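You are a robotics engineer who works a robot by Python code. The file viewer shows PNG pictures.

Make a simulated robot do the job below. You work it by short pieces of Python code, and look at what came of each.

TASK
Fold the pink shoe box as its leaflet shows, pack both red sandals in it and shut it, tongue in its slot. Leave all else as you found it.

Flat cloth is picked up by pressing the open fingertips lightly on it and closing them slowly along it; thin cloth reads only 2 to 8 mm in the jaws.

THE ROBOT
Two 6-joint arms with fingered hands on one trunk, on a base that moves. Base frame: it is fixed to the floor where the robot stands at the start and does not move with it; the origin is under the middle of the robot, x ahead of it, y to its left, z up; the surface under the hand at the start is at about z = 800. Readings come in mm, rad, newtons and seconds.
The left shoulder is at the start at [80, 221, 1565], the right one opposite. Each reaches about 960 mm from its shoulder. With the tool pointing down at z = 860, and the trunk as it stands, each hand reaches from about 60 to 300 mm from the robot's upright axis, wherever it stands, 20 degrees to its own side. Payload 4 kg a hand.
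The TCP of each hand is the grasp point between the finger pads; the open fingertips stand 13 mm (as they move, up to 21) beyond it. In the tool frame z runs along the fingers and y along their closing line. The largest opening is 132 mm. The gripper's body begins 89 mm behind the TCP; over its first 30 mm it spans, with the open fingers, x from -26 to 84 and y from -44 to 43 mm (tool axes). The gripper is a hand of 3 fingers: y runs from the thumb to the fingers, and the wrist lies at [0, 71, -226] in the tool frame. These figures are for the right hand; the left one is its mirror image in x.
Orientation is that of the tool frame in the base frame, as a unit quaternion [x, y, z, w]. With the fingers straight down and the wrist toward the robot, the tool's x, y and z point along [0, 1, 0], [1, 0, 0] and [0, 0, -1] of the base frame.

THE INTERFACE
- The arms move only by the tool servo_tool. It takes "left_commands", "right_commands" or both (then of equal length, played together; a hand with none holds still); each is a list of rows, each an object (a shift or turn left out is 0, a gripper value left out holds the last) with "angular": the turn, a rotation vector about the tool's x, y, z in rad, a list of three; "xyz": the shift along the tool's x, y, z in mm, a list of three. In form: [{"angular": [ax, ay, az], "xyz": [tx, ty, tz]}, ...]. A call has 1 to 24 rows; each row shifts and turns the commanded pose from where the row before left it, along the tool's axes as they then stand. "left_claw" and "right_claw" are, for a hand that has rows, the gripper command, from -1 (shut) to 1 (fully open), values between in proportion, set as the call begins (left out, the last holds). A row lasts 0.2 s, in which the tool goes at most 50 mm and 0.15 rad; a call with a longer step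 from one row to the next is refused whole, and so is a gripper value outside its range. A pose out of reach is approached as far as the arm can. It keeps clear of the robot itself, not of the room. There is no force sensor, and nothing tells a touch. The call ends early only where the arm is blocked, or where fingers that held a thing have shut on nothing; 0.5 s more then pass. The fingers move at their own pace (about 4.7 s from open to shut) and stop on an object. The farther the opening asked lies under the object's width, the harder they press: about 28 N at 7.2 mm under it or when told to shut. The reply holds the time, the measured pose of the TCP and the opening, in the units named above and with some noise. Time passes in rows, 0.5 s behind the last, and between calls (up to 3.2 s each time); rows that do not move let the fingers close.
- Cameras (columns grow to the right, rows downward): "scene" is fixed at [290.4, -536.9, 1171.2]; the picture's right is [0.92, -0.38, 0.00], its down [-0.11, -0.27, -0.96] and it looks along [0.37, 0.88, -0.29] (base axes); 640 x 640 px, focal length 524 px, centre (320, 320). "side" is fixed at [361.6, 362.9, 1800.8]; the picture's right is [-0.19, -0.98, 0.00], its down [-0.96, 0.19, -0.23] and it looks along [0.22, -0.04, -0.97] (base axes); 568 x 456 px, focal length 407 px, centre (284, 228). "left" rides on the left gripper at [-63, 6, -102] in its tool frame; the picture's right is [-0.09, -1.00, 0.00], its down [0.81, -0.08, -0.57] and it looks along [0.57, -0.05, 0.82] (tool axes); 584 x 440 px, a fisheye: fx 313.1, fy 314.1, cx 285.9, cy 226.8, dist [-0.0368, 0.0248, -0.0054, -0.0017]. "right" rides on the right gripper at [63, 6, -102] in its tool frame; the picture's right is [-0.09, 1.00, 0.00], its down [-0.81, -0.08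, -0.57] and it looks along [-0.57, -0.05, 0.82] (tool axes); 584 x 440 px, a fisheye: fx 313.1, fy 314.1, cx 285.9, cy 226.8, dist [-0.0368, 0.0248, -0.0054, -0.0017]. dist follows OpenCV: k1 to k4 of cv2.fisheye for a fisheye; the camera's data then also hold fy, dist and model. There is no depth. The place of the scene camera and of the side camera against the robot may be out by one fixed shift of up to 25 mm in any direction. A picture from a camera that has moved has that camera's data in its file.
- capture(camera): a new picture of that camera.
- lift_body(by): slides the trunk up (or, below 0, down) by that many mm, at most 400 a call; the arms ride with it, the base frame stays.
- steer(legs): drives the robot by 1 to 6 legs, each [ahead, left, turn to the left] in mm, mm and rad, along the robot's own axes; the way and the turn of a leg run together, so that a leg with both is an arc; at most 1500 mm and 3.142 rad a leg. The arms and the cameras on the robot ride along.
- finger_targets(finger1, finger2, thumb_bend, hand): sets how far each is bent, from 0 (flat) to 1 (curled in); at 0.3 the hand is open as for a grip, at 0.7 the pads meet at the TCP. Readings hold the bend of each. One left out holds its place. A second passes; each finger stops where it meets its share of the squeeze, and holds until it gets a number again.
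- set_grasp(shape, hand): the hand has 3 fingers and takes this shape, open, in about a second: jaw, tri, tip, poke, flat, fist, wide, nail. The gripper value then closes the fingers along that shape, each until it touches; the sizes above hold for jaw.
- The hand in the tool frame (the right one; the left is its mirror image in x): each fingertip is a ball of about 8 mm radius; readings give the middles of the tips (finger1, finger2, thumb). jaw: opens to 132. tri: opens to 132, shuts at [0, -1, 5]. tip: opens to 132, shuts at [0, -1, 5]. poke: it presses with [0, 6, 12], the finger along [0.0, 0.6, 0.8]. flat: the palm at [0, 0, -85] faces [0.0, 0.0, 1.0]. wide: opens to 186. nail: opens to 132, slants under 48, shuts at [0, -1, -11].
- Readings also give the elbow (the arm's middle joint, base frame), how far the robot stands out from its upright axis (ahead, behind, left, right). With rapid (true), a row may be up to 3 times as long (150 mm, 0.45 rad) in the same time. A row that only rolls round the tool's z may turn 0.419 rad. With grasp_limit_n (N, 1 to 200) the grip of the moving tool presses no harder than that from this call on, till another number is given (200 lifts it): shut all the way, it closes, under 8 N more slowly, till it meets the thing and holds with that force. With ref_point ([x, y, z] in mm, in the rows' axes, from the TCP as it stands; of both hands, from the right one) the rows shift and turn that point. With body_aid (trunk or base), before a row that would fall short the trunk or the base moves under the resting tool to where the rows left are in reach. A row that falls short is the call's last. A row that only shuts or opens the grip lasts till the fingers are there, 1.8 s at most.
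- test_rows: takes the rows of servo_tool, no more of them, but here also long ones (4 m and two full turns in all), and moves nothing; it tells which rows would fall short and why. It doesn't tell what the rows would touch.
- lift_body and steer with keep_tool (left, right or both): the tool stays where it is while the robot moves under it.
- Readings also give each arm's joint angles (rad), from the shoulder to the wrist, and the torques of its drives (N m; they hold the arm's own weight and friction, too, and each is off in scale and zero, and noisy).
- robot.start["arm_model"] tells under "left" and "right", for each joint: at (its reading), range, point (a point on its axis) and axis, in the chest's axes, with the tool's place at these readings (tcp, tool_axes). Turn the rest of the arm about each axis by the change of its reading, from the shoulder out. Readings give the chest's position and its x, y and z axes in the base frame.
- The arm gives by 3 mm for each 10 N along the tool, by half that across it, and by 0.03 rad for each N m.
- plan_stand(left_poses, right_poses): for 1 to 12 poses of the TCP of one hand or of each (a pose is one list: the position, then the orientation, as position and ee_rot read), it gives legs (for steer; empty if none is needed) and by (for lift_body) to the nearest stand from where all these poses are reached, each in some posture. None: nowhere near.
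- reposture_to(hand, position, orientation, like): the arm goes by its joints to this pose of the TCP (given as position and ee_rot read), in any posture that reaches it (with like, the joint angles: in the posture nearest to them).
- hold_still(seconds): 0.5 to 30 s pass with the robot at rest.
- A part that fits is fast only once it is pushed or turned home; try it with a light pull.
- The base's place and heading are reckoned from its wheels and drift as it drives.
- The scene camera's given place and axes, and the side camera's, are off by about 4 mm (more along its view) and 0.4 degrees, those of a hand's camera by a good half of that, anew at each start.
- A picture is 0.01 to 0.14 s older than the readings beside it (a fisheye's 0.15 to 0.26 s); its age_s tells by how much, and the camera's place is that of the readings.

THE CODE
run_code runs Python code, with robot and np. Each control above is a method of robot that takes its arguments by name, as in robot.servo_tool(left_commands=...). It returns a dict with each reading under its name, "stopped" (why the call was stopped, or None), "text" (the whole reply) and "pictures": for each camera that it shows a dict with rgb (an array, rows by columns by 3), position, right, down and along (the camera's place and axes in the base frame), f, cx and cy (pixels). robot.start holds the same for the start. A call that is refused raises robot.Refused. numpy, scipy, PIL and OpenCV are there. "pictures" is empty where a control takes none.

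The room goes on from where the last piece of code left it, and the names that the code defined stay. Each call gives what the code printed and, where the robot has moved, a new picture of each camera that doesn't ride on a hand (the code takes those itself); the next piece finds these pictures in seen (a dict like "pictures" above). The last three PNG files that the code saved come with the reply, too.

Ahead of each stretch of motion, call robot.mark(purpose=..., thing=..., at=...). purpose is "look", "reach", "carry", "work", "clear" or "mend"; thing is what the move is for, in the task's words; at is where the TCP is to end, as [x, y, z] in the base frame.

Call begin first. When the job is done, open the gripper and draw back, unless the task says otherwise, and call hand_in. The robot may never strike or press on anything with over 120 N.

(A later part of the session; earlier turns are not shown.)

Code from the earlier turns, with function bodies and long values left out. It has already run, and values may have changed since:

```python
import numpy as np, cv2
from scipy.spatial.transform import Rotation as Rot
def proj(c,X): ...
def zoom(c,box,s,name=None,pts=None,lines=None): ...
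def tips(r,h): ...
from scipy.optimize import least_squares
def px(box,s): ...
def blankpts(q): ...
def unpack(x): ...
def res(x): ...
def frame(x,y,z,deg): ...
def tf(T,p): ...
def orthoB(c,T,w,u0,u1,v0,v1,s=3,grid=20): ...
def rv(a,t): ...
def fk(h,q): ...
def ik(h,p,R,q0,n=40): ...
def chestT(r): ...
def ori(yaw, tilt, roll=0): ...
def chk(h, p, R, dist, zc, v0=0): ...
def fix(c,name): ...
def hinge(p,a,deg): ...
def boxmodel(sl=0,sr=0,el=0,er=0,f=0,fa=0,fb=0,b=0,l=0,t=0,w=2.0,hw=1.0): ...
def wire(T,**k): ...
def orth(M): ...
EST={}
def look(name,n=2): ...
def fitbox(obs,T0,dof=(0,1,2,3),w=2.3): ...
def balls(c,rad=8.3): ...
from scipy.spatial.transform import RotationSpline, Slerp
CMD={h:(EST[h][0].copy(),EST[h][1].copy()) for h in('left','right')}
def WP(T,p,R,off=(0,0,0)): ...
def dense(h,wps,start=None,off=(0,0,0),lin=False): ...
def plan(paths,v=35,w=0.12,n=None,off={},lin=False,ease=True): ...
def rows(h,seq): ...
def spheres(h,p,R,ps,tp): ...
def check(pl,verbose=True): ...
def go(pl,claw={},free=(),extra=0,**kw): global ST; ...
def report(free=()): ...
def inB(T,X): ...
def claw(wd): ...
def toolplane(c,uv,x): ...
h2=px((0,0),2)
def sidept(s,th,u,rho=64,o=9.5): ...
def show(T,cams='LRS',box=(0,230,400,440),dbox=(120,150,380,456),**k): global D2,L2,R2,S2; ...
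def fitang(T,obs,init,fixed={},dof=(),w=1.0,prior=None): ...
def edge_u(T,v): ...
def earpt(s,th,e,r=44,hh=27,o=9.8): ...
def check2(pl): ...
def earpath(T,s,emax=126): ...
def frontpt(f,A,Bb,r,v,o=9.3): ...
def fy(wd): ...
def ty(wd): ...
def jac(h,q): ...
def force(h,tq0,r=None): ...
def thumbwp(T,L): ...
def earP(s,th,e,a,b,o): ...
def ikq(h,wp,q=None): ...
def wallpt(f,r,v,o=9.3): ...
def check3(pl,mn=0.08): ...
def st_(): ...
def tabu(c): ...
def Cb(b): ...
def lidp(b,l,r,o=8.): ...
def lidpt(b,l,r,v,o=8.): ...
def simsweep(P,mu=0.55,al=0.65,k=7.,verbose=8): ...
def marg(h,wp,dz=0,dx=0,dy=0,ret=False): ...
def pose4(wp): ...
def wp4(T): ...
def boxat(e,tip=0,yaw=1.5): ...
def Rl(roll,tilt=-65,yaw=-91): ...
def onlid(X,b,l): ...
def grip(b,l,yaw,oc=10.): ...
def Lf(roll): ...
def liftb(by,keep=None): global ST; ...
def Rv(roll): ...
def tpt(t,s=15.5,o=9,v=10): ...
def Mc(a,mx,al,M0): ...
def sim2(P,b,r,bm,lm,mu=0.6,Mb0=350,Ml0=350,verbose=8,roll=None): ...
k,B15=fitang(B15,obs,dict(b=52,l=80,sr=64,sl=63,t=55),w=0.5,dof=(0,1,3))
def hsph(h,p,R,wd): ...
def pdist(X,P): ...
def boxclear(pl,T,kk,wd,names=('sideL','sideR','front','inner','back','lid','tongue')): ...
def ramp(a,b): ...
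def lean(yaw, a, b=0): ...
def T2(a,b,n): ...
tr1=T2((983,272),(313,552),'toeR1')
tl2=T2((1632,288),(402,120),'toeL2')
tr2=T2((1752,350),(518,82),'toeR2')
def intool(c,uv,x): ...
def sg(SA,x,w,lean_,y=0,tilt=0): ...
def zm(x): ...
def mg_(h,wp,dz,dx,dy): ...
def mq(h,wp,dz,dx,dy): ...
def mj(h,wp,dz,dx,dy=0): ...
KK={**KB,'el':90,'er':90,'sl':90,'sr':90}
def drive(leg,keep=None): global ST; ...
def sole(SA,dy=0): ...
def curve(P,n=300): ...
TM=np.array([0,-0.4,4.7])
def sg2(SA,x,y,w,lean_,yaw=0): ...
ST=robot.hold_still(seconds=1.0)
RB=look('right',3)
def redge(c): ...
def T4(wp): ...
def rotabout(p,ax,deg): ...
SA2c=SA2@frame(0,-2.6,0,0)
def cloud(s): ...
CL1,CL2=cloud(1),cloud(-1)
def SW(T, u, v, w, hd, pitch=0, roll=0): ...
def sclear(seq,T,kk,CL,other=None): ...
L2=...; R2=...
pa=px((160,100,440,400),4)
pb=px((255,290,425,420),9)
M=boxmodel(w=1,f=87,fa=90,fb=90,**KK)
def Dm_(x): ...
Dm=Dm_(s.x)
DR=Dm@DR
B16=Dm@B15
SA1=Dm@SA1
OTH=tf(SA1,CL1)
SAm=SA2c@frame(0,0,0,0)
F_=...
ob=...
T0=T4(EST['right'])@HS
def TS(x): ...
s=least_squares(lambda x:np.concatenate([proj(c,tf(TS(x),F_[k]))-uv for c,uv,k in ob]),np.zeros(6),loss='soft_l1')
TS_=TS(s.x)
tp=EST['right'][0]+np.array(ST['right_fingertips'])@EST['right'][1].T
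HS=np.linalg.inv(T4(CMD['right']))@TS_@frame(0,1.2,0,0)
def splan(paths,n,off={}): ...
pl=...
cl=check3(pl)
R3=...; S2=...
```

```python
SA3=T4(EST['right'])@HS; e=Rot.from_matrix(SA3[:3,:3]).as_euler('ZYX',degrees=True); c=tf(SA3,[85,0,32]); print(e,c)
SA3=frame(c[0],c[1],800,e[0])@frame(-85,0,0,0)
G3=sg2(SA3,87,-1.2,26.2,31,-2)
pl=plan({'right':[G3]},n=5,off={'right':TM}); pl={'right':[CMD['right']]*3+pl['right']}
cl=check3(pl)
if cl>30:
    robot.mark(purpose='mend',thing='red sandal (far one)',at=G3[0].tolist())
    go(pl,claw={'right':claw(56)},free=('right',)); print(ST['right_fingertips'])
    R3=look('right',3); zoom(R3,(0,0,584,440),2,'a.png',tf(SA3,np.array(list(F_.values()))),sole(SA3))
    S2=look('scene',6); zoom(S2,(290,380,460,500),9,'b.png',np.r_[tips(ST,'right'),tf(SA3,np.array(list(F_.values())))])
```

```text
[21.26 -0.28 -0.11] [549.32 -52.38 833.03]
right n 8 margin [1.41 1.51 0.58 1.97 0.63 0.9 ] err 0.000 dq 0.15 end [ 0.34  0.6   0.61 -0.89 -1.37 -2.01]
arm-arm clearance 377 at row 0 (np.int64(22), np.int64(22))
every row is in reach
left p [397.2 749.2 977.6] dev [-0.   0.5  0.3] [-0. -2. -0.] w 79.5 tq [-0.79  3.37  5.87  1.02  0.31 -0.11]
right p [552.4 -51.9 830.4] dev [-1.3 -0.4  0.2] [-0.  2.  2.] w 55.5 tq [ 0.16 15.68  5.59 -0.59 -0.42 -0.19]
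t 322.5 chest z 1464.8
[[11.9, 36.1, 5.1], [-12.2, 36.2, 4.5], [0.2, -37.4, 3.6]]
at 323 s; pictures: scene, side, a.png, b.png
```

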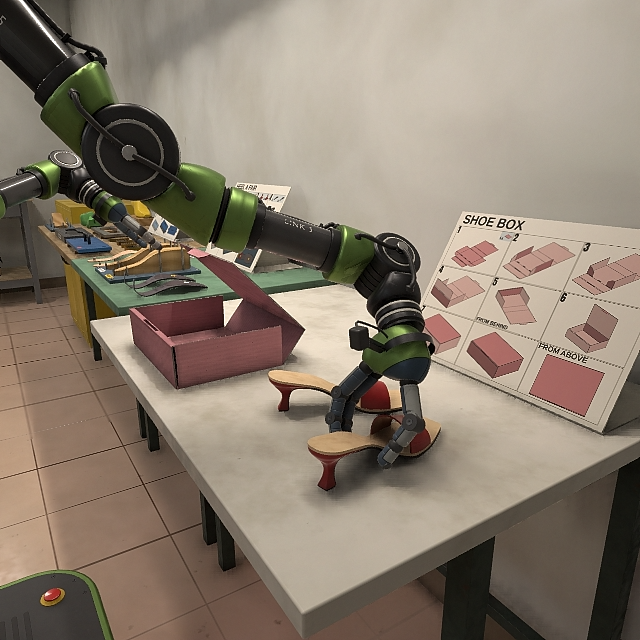

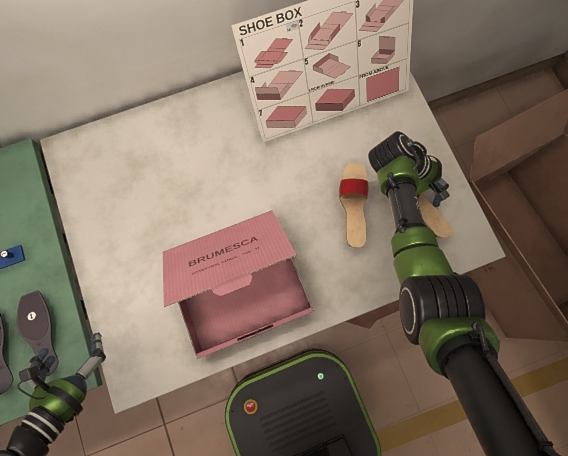

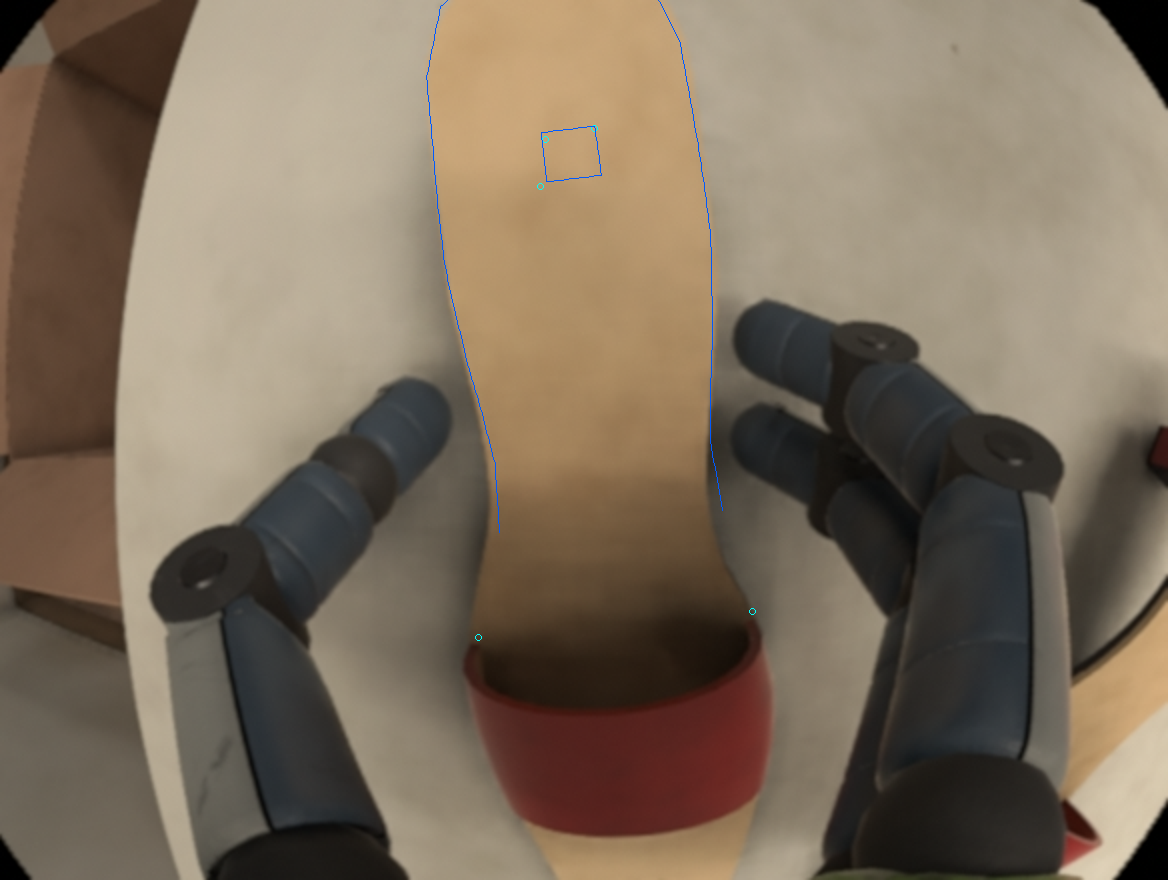

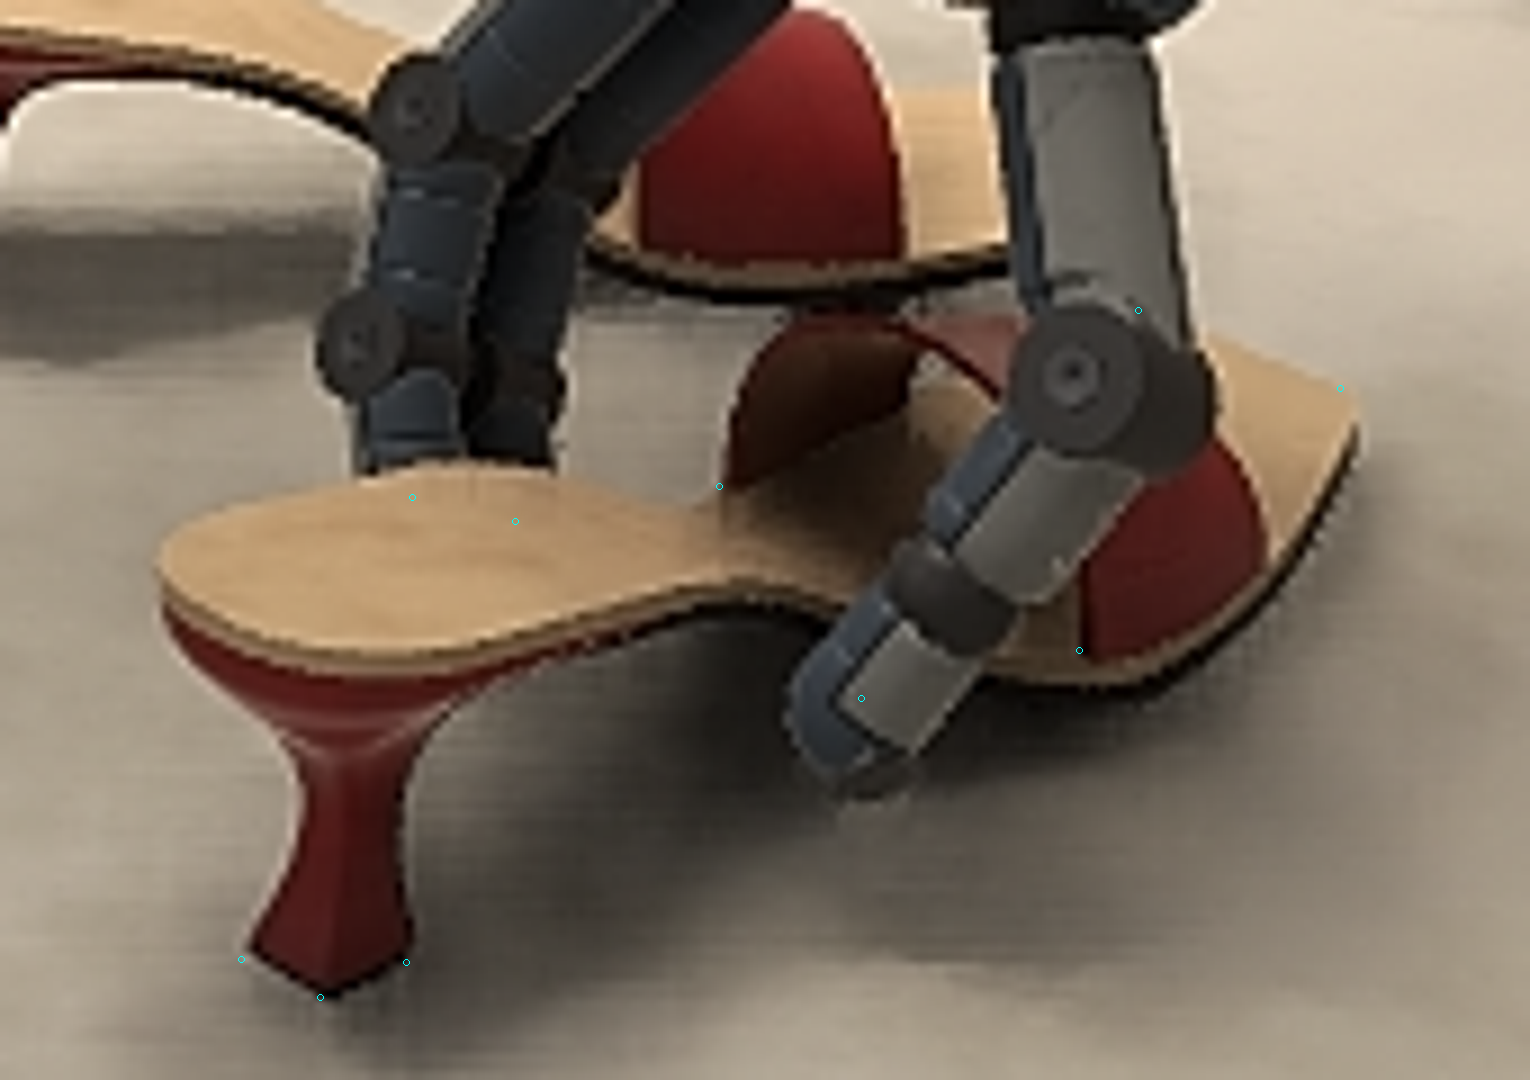

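```python
SA3=SA3@frame(1.3,0,0,0)
def redge(c,a0=360,a1=438):
    a=c['rgb'].astype(float); r=(a[...,0]-a[...,1])/(a[...,0]+a[...,1]+1); col=r[a0:a1,298:322].mean(1); d=np.diff(col); i=np.argmin(d[3:-3])+3; w=-d[i-3:i+4]; return a0+i+0.5+(w*np.arange(-3,4)).sum()/w.sum()
g=CMD['right']
robot.mark(purpose='mend',thing='red sandal (far one)',at=g[0].tolist())
go({'right':[g]*4},claw={'right':-1})
print(ST['right_fingertips'],ST['right_bend'])
R2=look('right',2); zoom(R2,(0,0,584,440),2,'c.png'); print(redge(R3),redge(R2))
HS=np.linalg.inv(T4(CMD['right']))@SA3
if 30<ST['right_grip_width']<47 and abs(redge(R3)-redge(R2))<8:
    pl=splan({'right':[SW(B16,116,-482,30,14)]},5)
    robot.mark(purpose='carry',thing='red sandal (far one)',at=SW(B16,146,-30,3,90)[0].tolist())
    go(pl); print(ST['right_fingertips'])
RA=look('right',3); zoom(RA,(0,0,584,440),2,'a.png'); print(redge(RA))
S2=look('scene',4); zoom(S2,(290,350,460,500),7,'b.png',tips(ST,'right'))
```

```text
left p [397.2 749.1 977.6] dev [-0.   0.4  0.3] [-0. -2. -0.] w 79.5 tq [-0.49  3.64  5.84  1.05  0.28 -0.07]
right p [552.2 -51.9 830.2] dev [-1.1 -0.3 -0.1] [-0. -2. -1.] w 7.0 tq [ 0.08 17.15  6.13 -0.65 -0.4  -0.24]
t 324.7 chest z 1464.8
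[[12.0, 4.3, 0.6], [-12.3, 2.8, 1.2], [0.5, -1.3, -2.9]] [0.72, 0.73, 0.81]
417.2432031311605 434.094971361315
435.1896943459909
at 325 s; pictures: scene, side, c.png, a.png, b.png
```

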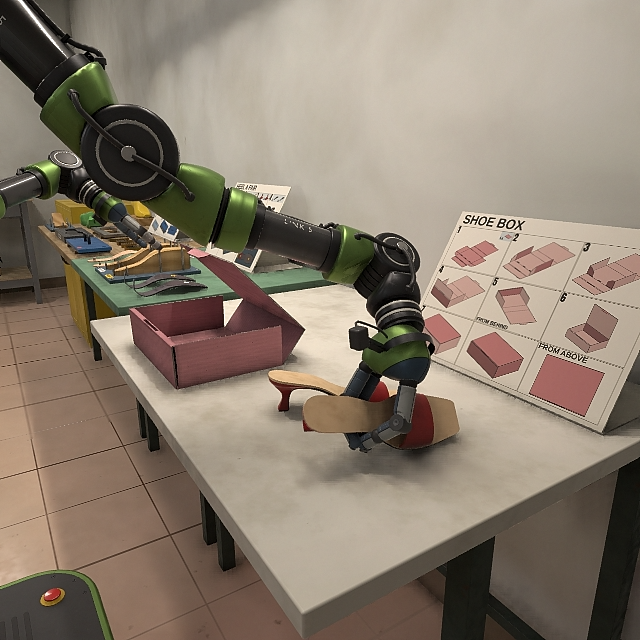

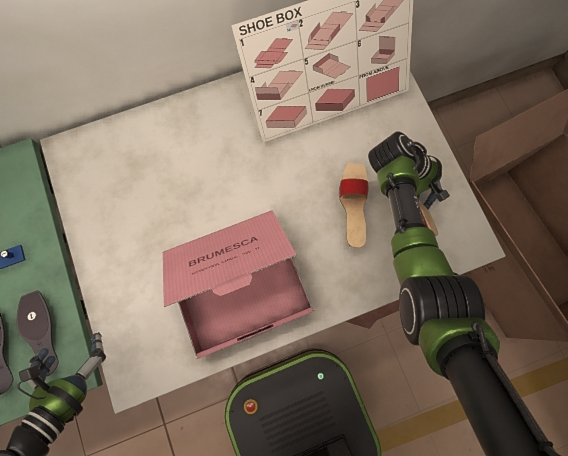

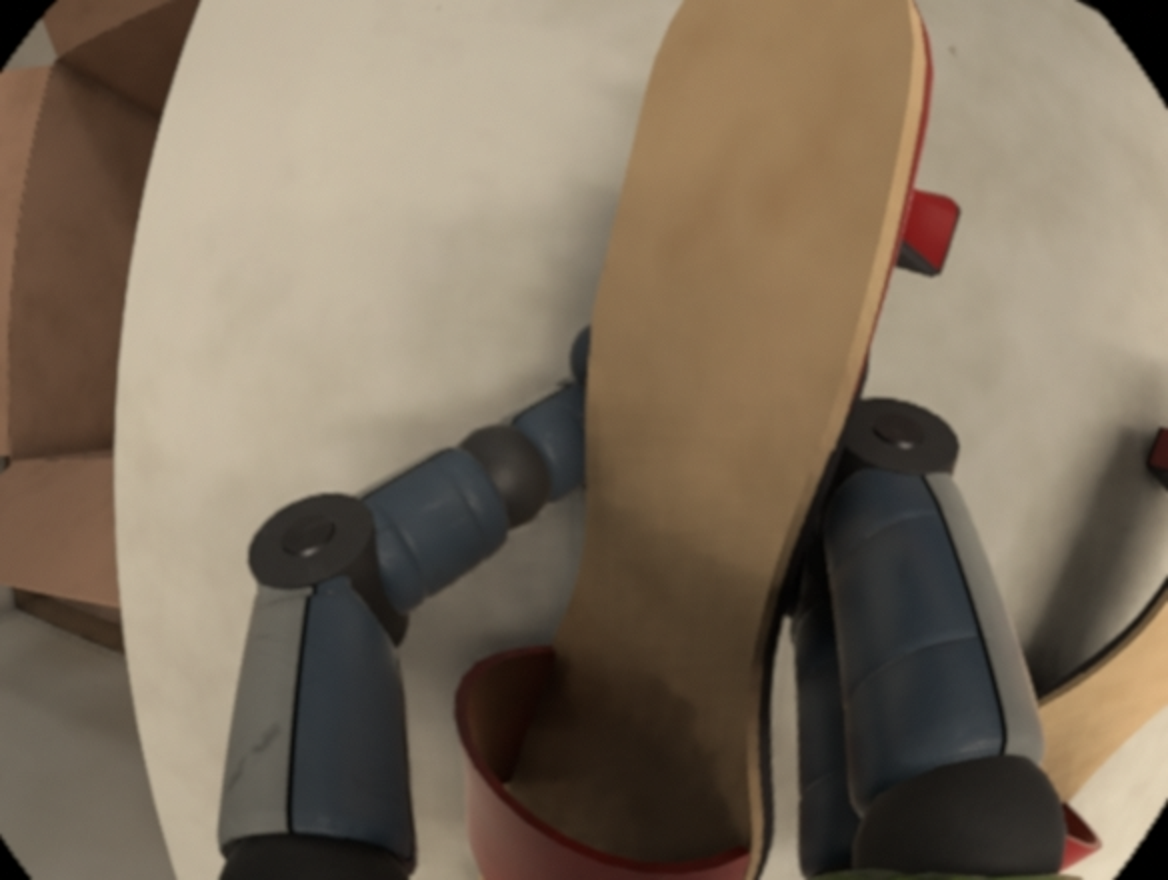

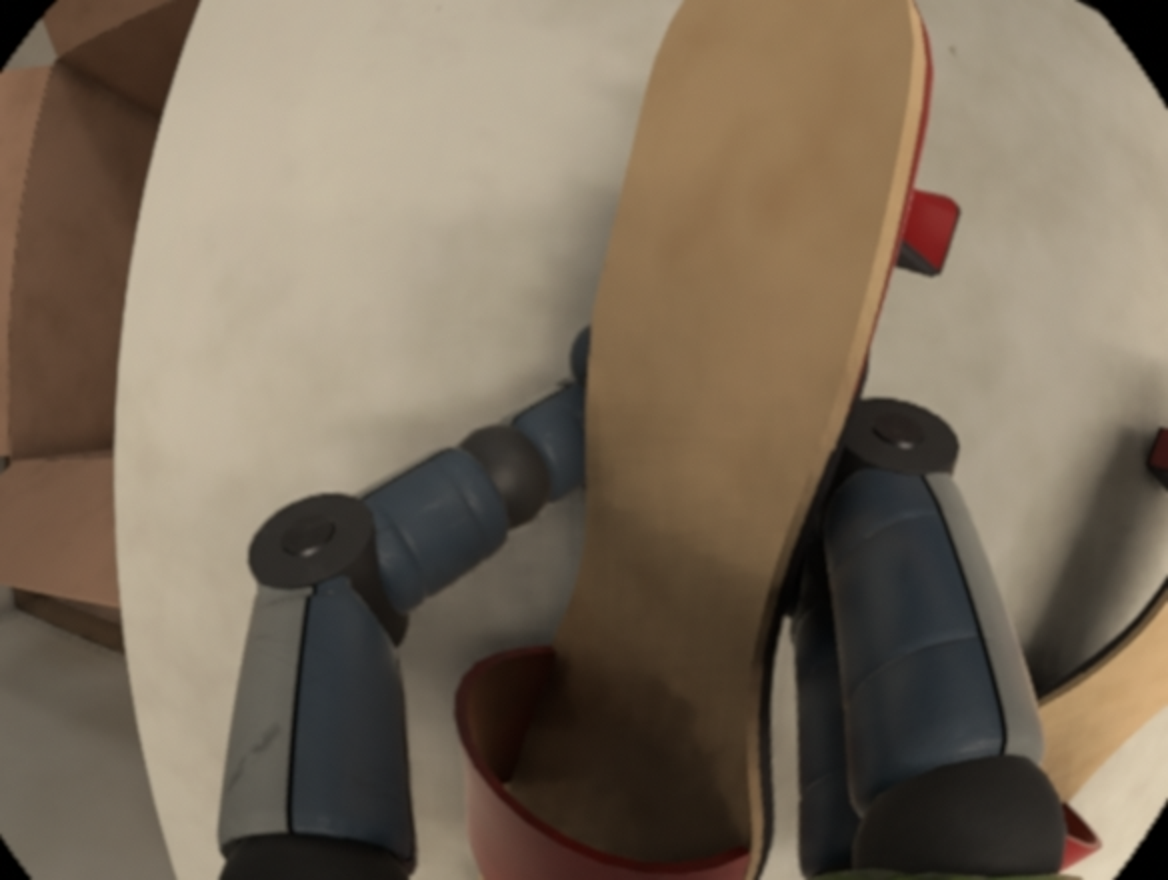

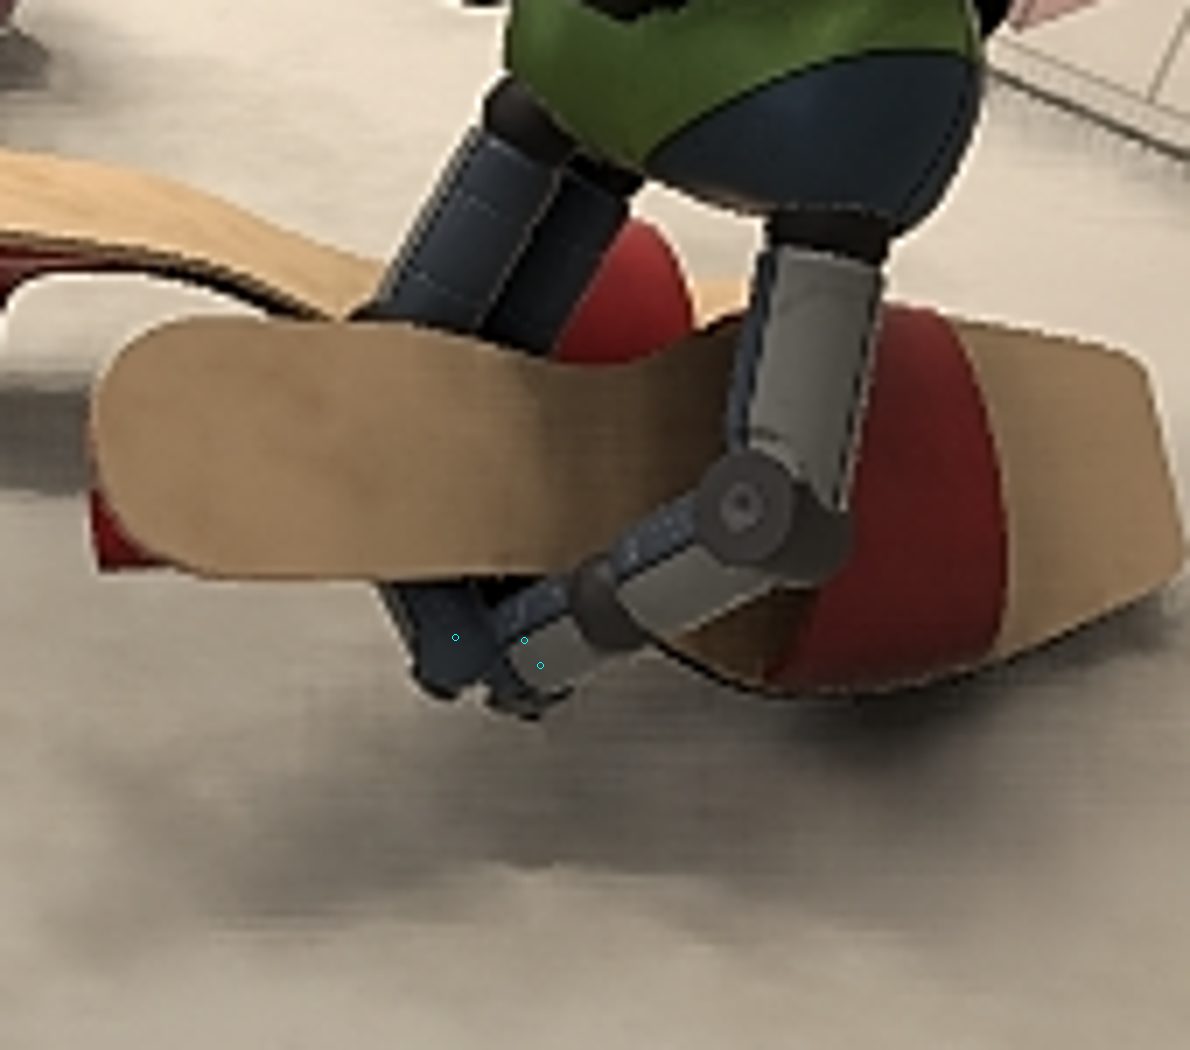

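```python
pc_=px((290,350,460,500),7)
ob=[(RA,h2(555,646),'sR'),(RA,h2(750,850),'sL'),(RA,h2(962,208),'hL'),(RA,h2(940,276),'hFL'),(S2,pc_(1183,572),'toeR'),(S2,pc_(1140,355),'toeL'),(S2,pc_(762,682),'sR'),(S2,pc_(101,571),'hR'),(S2,pc_(90,495),'hL')]
F_['hFL']=np.array([29,7.5,0])
T0=SA3@rotabout((85,0,32),'x',50)
s=least_squares(lambda x:np.concatenate([proj(c,tf(TS(x),F_[k]))-uv for c,uv,k in ob]),np.zeros(6),loss='soft_l1'); print(s.fun.round(1))
TS_=TS(s.x); print(Rot.from_matrix((np.linalg.inv(SA3)@TS_)[:3,:3]).as_euler('ZYX',degrees=True))
Ti=np.linalg.inv(T4(EST['right']))
for x in(70,80,90,100,110):
    print(x,'right edge',tf(Ti@TS_,[x,-22.5,zm(x)]).round(1),inB(SA3,tf(TS_,[x,-22.5,zm(x)])).round(1),'left',tf(Ti@TS_,[x,21,zm(x)]).round(1))
X=tf(TS_,CL2); i=X[:,2].argmin(); print(CL2[i],inB(SA3,X[i]),'heel',inB(SA3,tf(TS_,[21,-7,0])),'com',inB(SA3,tf(TS_,[105,-1,24])))
print(inB(SA3,tips(ST,'right')))
zoom(RA,(0,0,584,440),2,'a.png',X); zoom(S2,(290,350,460,500),7,'b.png',X)
```

```text
[ 0.6  0.5 -0.2 -3.1 -1.3  1.   0.7 -1.4  1.1 -1.7  1.6  1.7  1.1 -1.5 -0.  -1.8 -0.5 -0.8]
[-29.6    5.84  46.82]
70 right edge [17.1  5.5 -8.6] [77.8  4.8 46.6] left [ 19.1  29.7 -44.6]
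80 right edge [  6.3   4.1 -10.1] [87.9  3.  42.4] left [  8.3  28.3 -46.2]
90 right edge [ -5.6   3.9 -10.9] [98.5  2.4 37. ] left [ -3.6  28.2 -47. ]
100 right edge [-17.7   4.1 -11.5] [109.2   2.1  31.2] left [-15.7  28.3 -47.6]
110 right edge [-29.8   4.1 -12.1] [119.9   1.8  25.6] left [-27.8  28.3 -48.2]
[180.   -35.39   0.5 ] [179.73 -29.78  -1.12] heel [53.78 64.54 35.31] com [121.66  10.57  47.46]
[[76.09  4.12 35.77]
 [96.57  1.77 22.8 ]
 [87.58 -1.88 32.97]]
at 325 s; pictures: a.png, b.png
```

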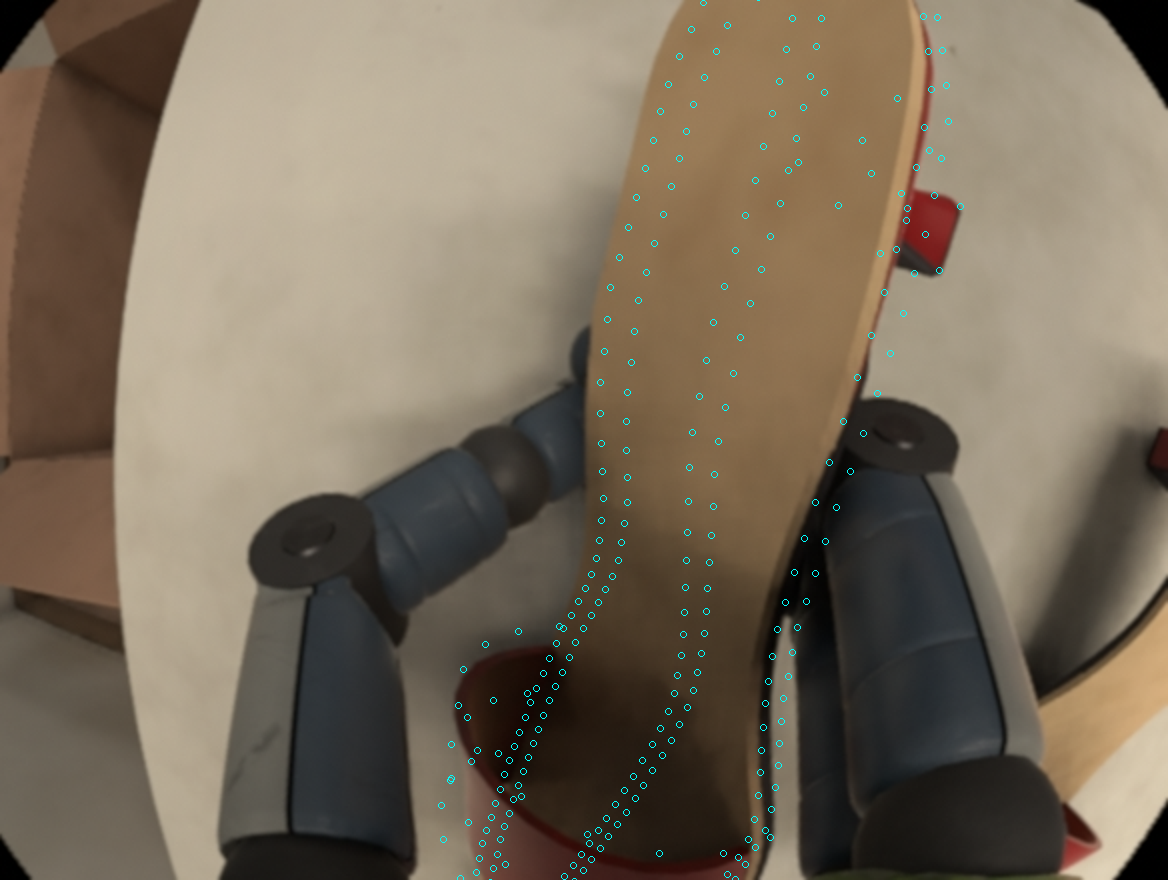

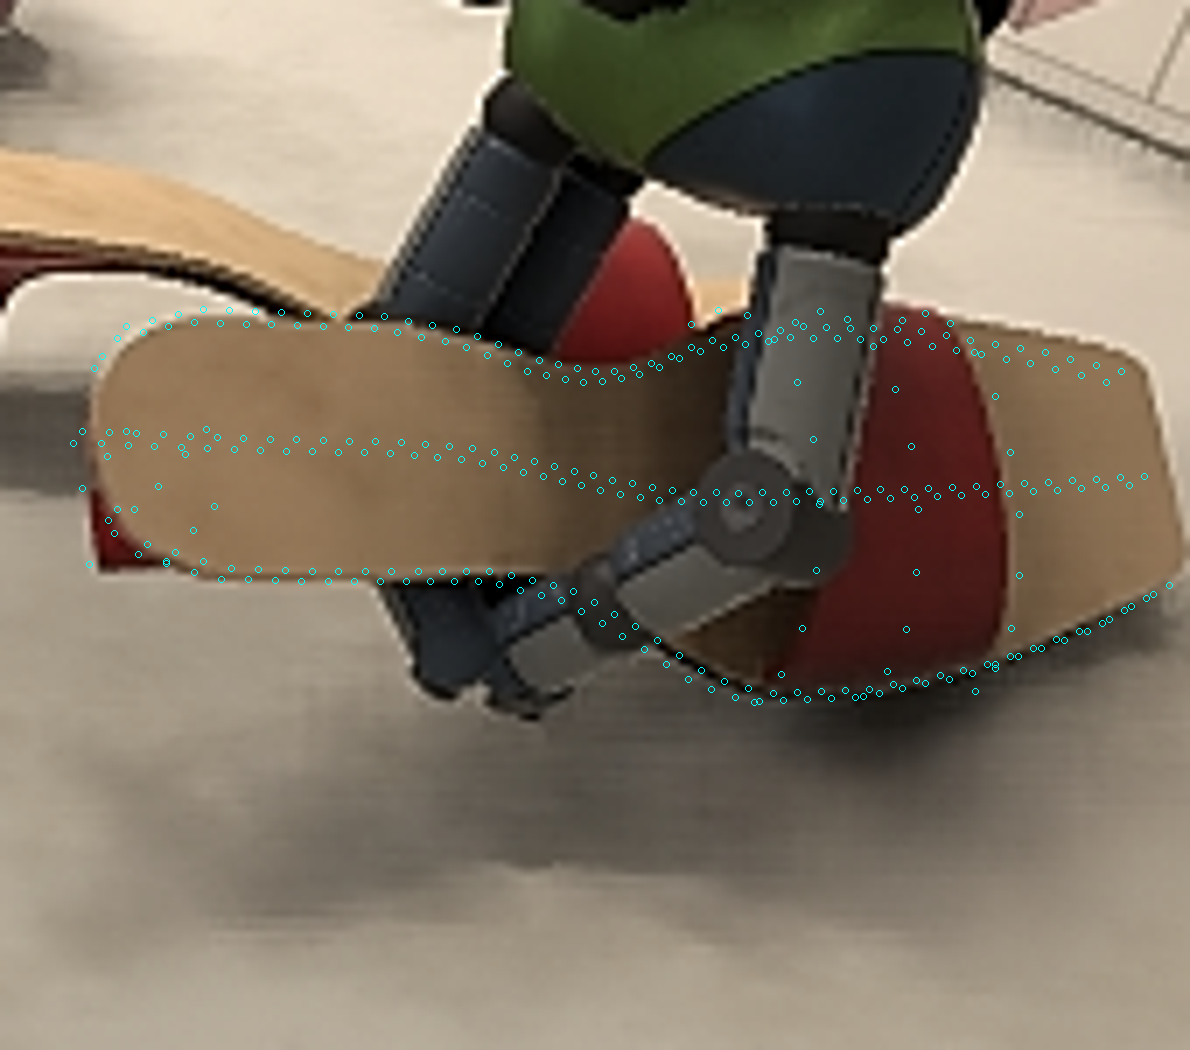

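```python
print(intool(RB,h2(980,440),22),intool(RB,h2(840,342),20.5),intool(RB,h2(220,565),11),intool(RB,h2(385,480),0))
print(intool(RA,h2(900,432),22),intool(RA,h2(308,538),11),intool(RA,h2(505,475),0))
def hsph(h,p,R,wd):
    sx=1 if h=='right' else -1
    L=[((0,-18,-110),28),((0,18,-110),28),((0,0,-130),34),((sx*45,6,-112),10),((sx*74,6,-111),17),((sx*60,6,-140),10),((-sx*36,-5,-110),16),((-sx*36,12,-118),16),((0,20,-165),35),((0,45,-195),40),((0,71,-226),55)]
    for t in(fy(wd)+[12,0,0],fy(wd)-[12,0,0],ty(wd)):
        sg=1 if t[0] else -1; a=sg*t[1]; Y=[2,28,41,48.5,74]
        k_=np.array([t[0],sg*np.interp(a,Y,[42,52,56,58,57.5]),np.interp(a,Y,[-42,-47,-50,-51,-53])]); b_=np.array([t[0],sg*25,-88])
        j=np.array([t[0],sg*np.interp(a,Y,[22,44,53,58,68]),np.interp(a,Y,[-12,-13,-15,-16,-21])])
        L+=[(t,8),(j,10),((j+k_)/2,10),(k_,12),((k_+b_)/2,11)]
    return np.array([p+R@np.array(a,float) for a,r in L]),np.array([r for a,r in L])
HS=np.linalg.inv(T4(CMD['right']))@TS_
PC=np.array([180,-35.4,0.5]); PW=tf(TS_,PC); PW[2]=800
def unroll(yw,pt,ro,dz=0):
    T=np.eye(4); T[:3,:3]=SA3[:3,:3]@Rot.from_euler('ZYX',[yw,pt,ro],degrees=True).as_matrix(); T[:3,3]=PW-T[:3,:3]@PC
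    T[2,3]+=799-tf(T,CL2)[:,2].min()+dz
    M=T@np.linalg.inv(HS); return (M[:3,3],M[:3,:3]),T
for a in((-29.6,5.8,46.8),(-22,2,35),(-16,0,27),(-14,-3,25),(-12,0,20),(-12,-3,20),(-8,0,14)):
    wp,T=unroll(*a); o=[]
    for wd in(-12,20,56):
        X,r=hsph('right',*wp,wd); i=(X[:,2]-r).argmin(); o.append((int((X[:,2]-r).min()-800),int(i),int((np.linalg.norm(X[:,None]-OTH[None],axis=2).min(1)-r).min())))
    print(a,marg('right',wp),o,'heel',round(tf(T,[21,-7,0])[2]-800,1),inB(B16,wp[0]).round())
```

```text
[ 22.   50.4 -46.5] [ 20.5  42.3 -14.5] [ 11.  -53.2 -47.7] [ -0.  -38.  -14.8]
[ 22.   39.4 -43.4] [ 11.  -39.9 -42.4] [  0.  -15.4 -15.9]
(-29.6, 5.8, 46.8)  0.58/2 [(11, 16, 79), (11, 16, 77), (10, 16, 73)] heel 35.3 [ 124. -484.   30.]
(-22, 2, 35)  0.68/4 [(7, 16, 77), (5, 16, 77), (1, 16, 73)] heel 21.2 [ 123. -492.   28.]
(-16, 0, 27)  0.71/2 [(5, 16, 63), (2, 16, 63), (-4, 16, 63)] heel 12.6 [ 123. -498.   27.]
(-14, -3, 25)  0.76/4 [(2, 16, 61), (-1, 16, 61), (-9, 16, 61)] heel 4.6 [ 122. -501.   24.]
(-12, 0, 20)  0.65/2 [(6, 16, 50), (1, 16, 50), (-6, 16, 50)] heel 9.1 [ 123. -502.   28.]
(-12, -3, 20)  0.69/2 [(2, 16, 48), (-2, 16, 48), (-11, 16, 48)] heel 2.0 [ 122. -502.   24.]
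(-8, 0, 14)  0.58/2 [(4, 17, 27), (0, 17, 27), (-8, 16, 27)] heel 6.0 [ 124. -505.   29.]
at 325 s; pictures: none, as the robot has not moved
```

```python
pl=splan({'right':[unroll(-22,3,35,0.5)[0],unroll(-13,0.5,20,1.5)[0]]},9)
cl=check3(pl)
if cl>30:
    robot.mark(purpose='mend',thing='red sandal (far one)',at=pl['right'][-1][0].tolist())
    go(pl); print(ST['right_fingertips'])
    X=tf(T4(CMD['right'])@HS,CL2)
    RA=look('right',3); zoom(RA,(0,0,584,440),2,'a.png',X[::3])
    S2=look('scene',4); zoom(S2,(290,350,460,500),7,'b.png',X[::3])
```

```text
right n 9 margin [1.53 1.57 0.58 1.42 0.63 0.99] err 0.000 dq 0.11 end [ 0.21  0.44  0.66 -1.44 -1.3  -1.77]
arm-arm clearance 363 at row 8 (np.int64(22), np.int64(22))
every row is in reach
left p [397.1 749.4 977.6] dev [-0.1  0.7  0.3] [ 2. -2.  0.] w 79.5 tq [-0.43  4.1   6.23  1.09  0.34 -0.12]
right p [553.7 -67.1 830.9] dev [-1.3  0.3  0.4] [-1. -2. -6.] w 0.0 tq [-0.13 14.69  4.9  -0.91 -0.62 -0.1 ]
t 326.9 chest z 1464.8
[[12.2, 2.8, 3.4], [-11.9, 1.6, 1.5], [0.1, 1.2, -0.9]]
at 327 s; pictures: scene, side, a.png, b.png
```

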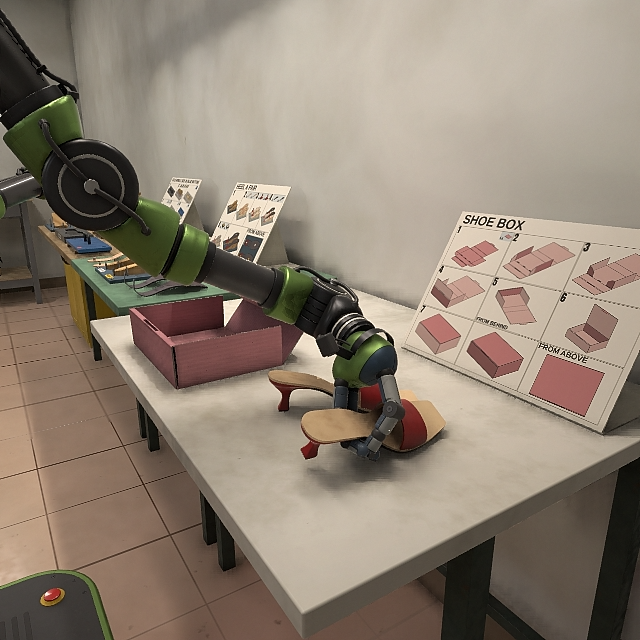

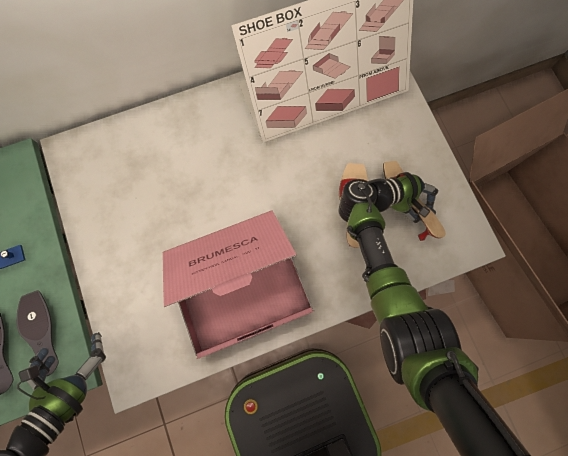

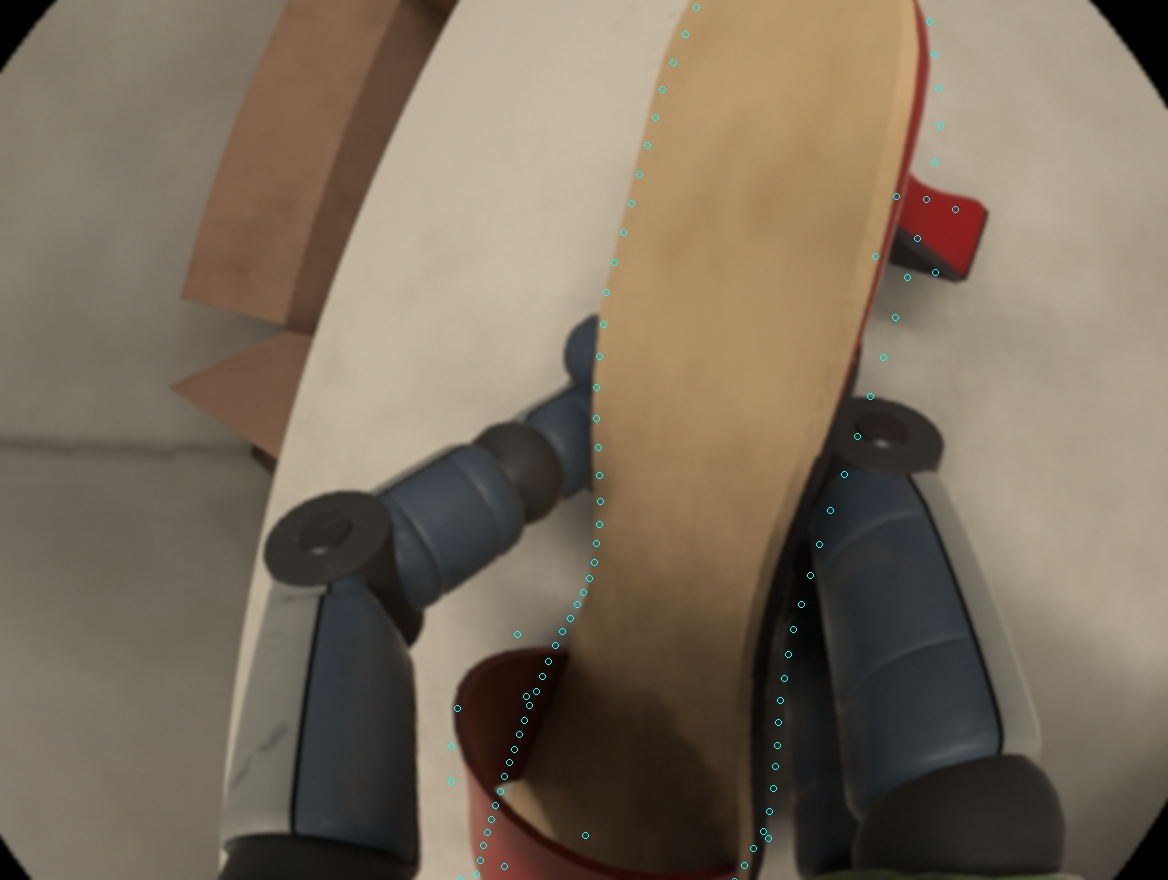

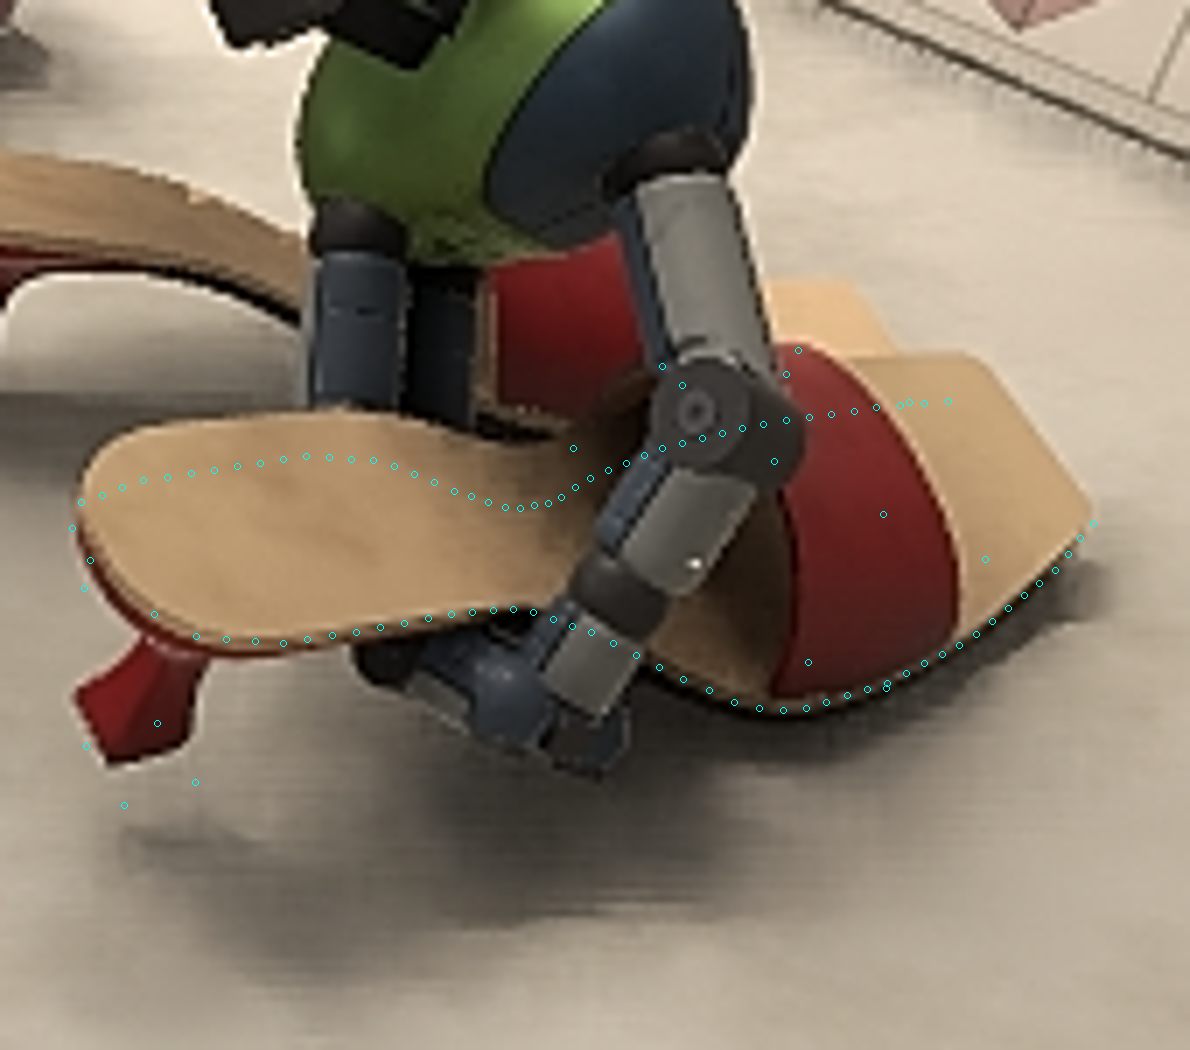

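```python
p0,R0_=CMD['right']; ft=lambda wd:fy(wd)-[12,0,0]
t0_=inB(SA3,p0+R0_@ft(-12)); print(t0_)
SAy=SA3@frame(0,0,0,-12); ax=SAy[:3,1]; seq=[]; wds=[]
for i in range(1,17):
    wd=min(-12+5.6*i,74); wds.append(wd)
    a=-13*min(i/5,1); R=Rot.from_rotvec(np.radians(a)*ax).as_matrix()@R0_
    d=max(0,i-3.5)*4.6 if i<16 else 55
    P=tf(SA3,[t0_[0],t0_[1],t0_[2]+(13.5-t0_[2])*min(i/3,1)])+ax*d
    seq.append((P-R@ft(wd),R))
for wp,wd in zip(seq,wds):
    X,r=hsph('right',*wp,wd); print(int(wd),int((X[:,2]-r).min()-800),int((np.linalg.norm(X[:,None]-OTH[None],axis=2).min(1)-r).min()),inB(SA3,X[[11,16,21]]).round().tolist())
pl={'right':seq}; cl=check3(pl)
if cl>30:
    robot.mark(purpose='mend',thing='red sandal (far one)',at=pl['right'][-1][0].tolist())
    go(pl,claw={'right':claw(74)}); print(ST['right_fingertips'])
    RA=look('right',3); zoom(RA,(0,0,584,440),2,'a.png')
    S2=look('scene',4); zoom(S2,(290,350,460,500),7,'b.png')
    D2=look('side',4); zoom(D2,(345,145,465,265),8,'c.png')
```

```text
[ 88.32 -12.63  16.25]
-6 7 53 [[68.0, -12.0, 28.0], [88.0, -13.0, 15.0], [83.0, -26.0, 31.0]]
0 6 53 [[68.0, -12.0, 26.0], [88.0, -13.0, 14.0], [83.0, -26.0, 30.0]]
4 5 54 [[67.0, -12.0, 24.0], [88.0, -13.0, 14.0], [83.0, -29.0, 31.0]]
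10 5 56 [[67.0, -9.0, 24.0], [89.0, -10.0, 14.0], [84.0, -32.0, 34.0]]
16 5 57 [[68.0, -5.0, 23.0], [90.0, -6.0, 14.0], [85.0, -32.0, 37.0]]
21 5 59 [[69.0, -0.0, 23.0], [91.0, -1.0, 14.0], [87.0, -32.0, 40.0]]
27 5 60 [[69.0, 4.0, 23.0], [92.0, 3.0, 14.0], [89.0, -32.0, 43.0]]
32 5 62 [[70.0, 9.0, 23.0], [93.0, 8.0, 14.0], [91.0, -32.0, 46.0]]
38 5 63 [[71.0, 13.0, 23.0], [94.0, 12.0, 14.0], [93.0, -32.0, 49.0]]
44 5 63 [[72.0, 18.0, 23.0], [95.0, 17.0, 14.0], [95.0, -32.0, 52.0]]
49 5 62 [[73.0, 22.0, 23.0], [95.0, 21.0, 14.0], [97.0, -32.0, 55.0]]
55 5 61 [[74.0, 27.0, 23.0], [96.0, 26.0, 14.0], [98.0, -32.0, 58.0]]
60 5 57 [[75.0, 31.0, 23.0], [97.0, 30.0, 14.0], [100.0, -32.0, 62.0]]
66 5 54 [[76.0, 36.0, 23.0], [98.0, 35.0, 14.0], [102.0, -33.0, 65.0]]
72 5 51 [[77.0, 40.0, 23.0], [99.0, 39.0, 14.0], [104.0, -33.0, 68.0]]
74 5 49 [[78.0, 42.0, 23.0], [100.0, 41.0, 14.0], [105.0, -32.0, 69.0]]
right n 16 margin [1.65 1.44 0.68 1.42 0.69 1.25] err 0.000 dq 0.05 end [ 0.16  0.29  0.98 -1.41 -1.32 -1.71]
arm-arm clearance 326 at row 15 (np.int64(22), np.int64(22))
every row is in reach
left p [397.  749.5 977.7] dev [-0.2  0.8  0.4] [ 2. -2.  0.] w 79.5 tq [-0.67  3.67  5.99  1.02  0.33 -0.12]
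right p [558.9 -40.1 847.8] dev [-1.3 -0.3  1.1] [-1. -3. -6.] w 75.6 tq [-0.2  11.56  6.11 -0.87 -0.53 -0.17]
t 330.7 chest z 1464.3
[[11.2, 44.6, 4.8], [-12.2, 49.1, 5.9], [-0.5, -46.0, 2.8]]
at 331 s; pictures: scene, side, a.png, b.png, c.png
```

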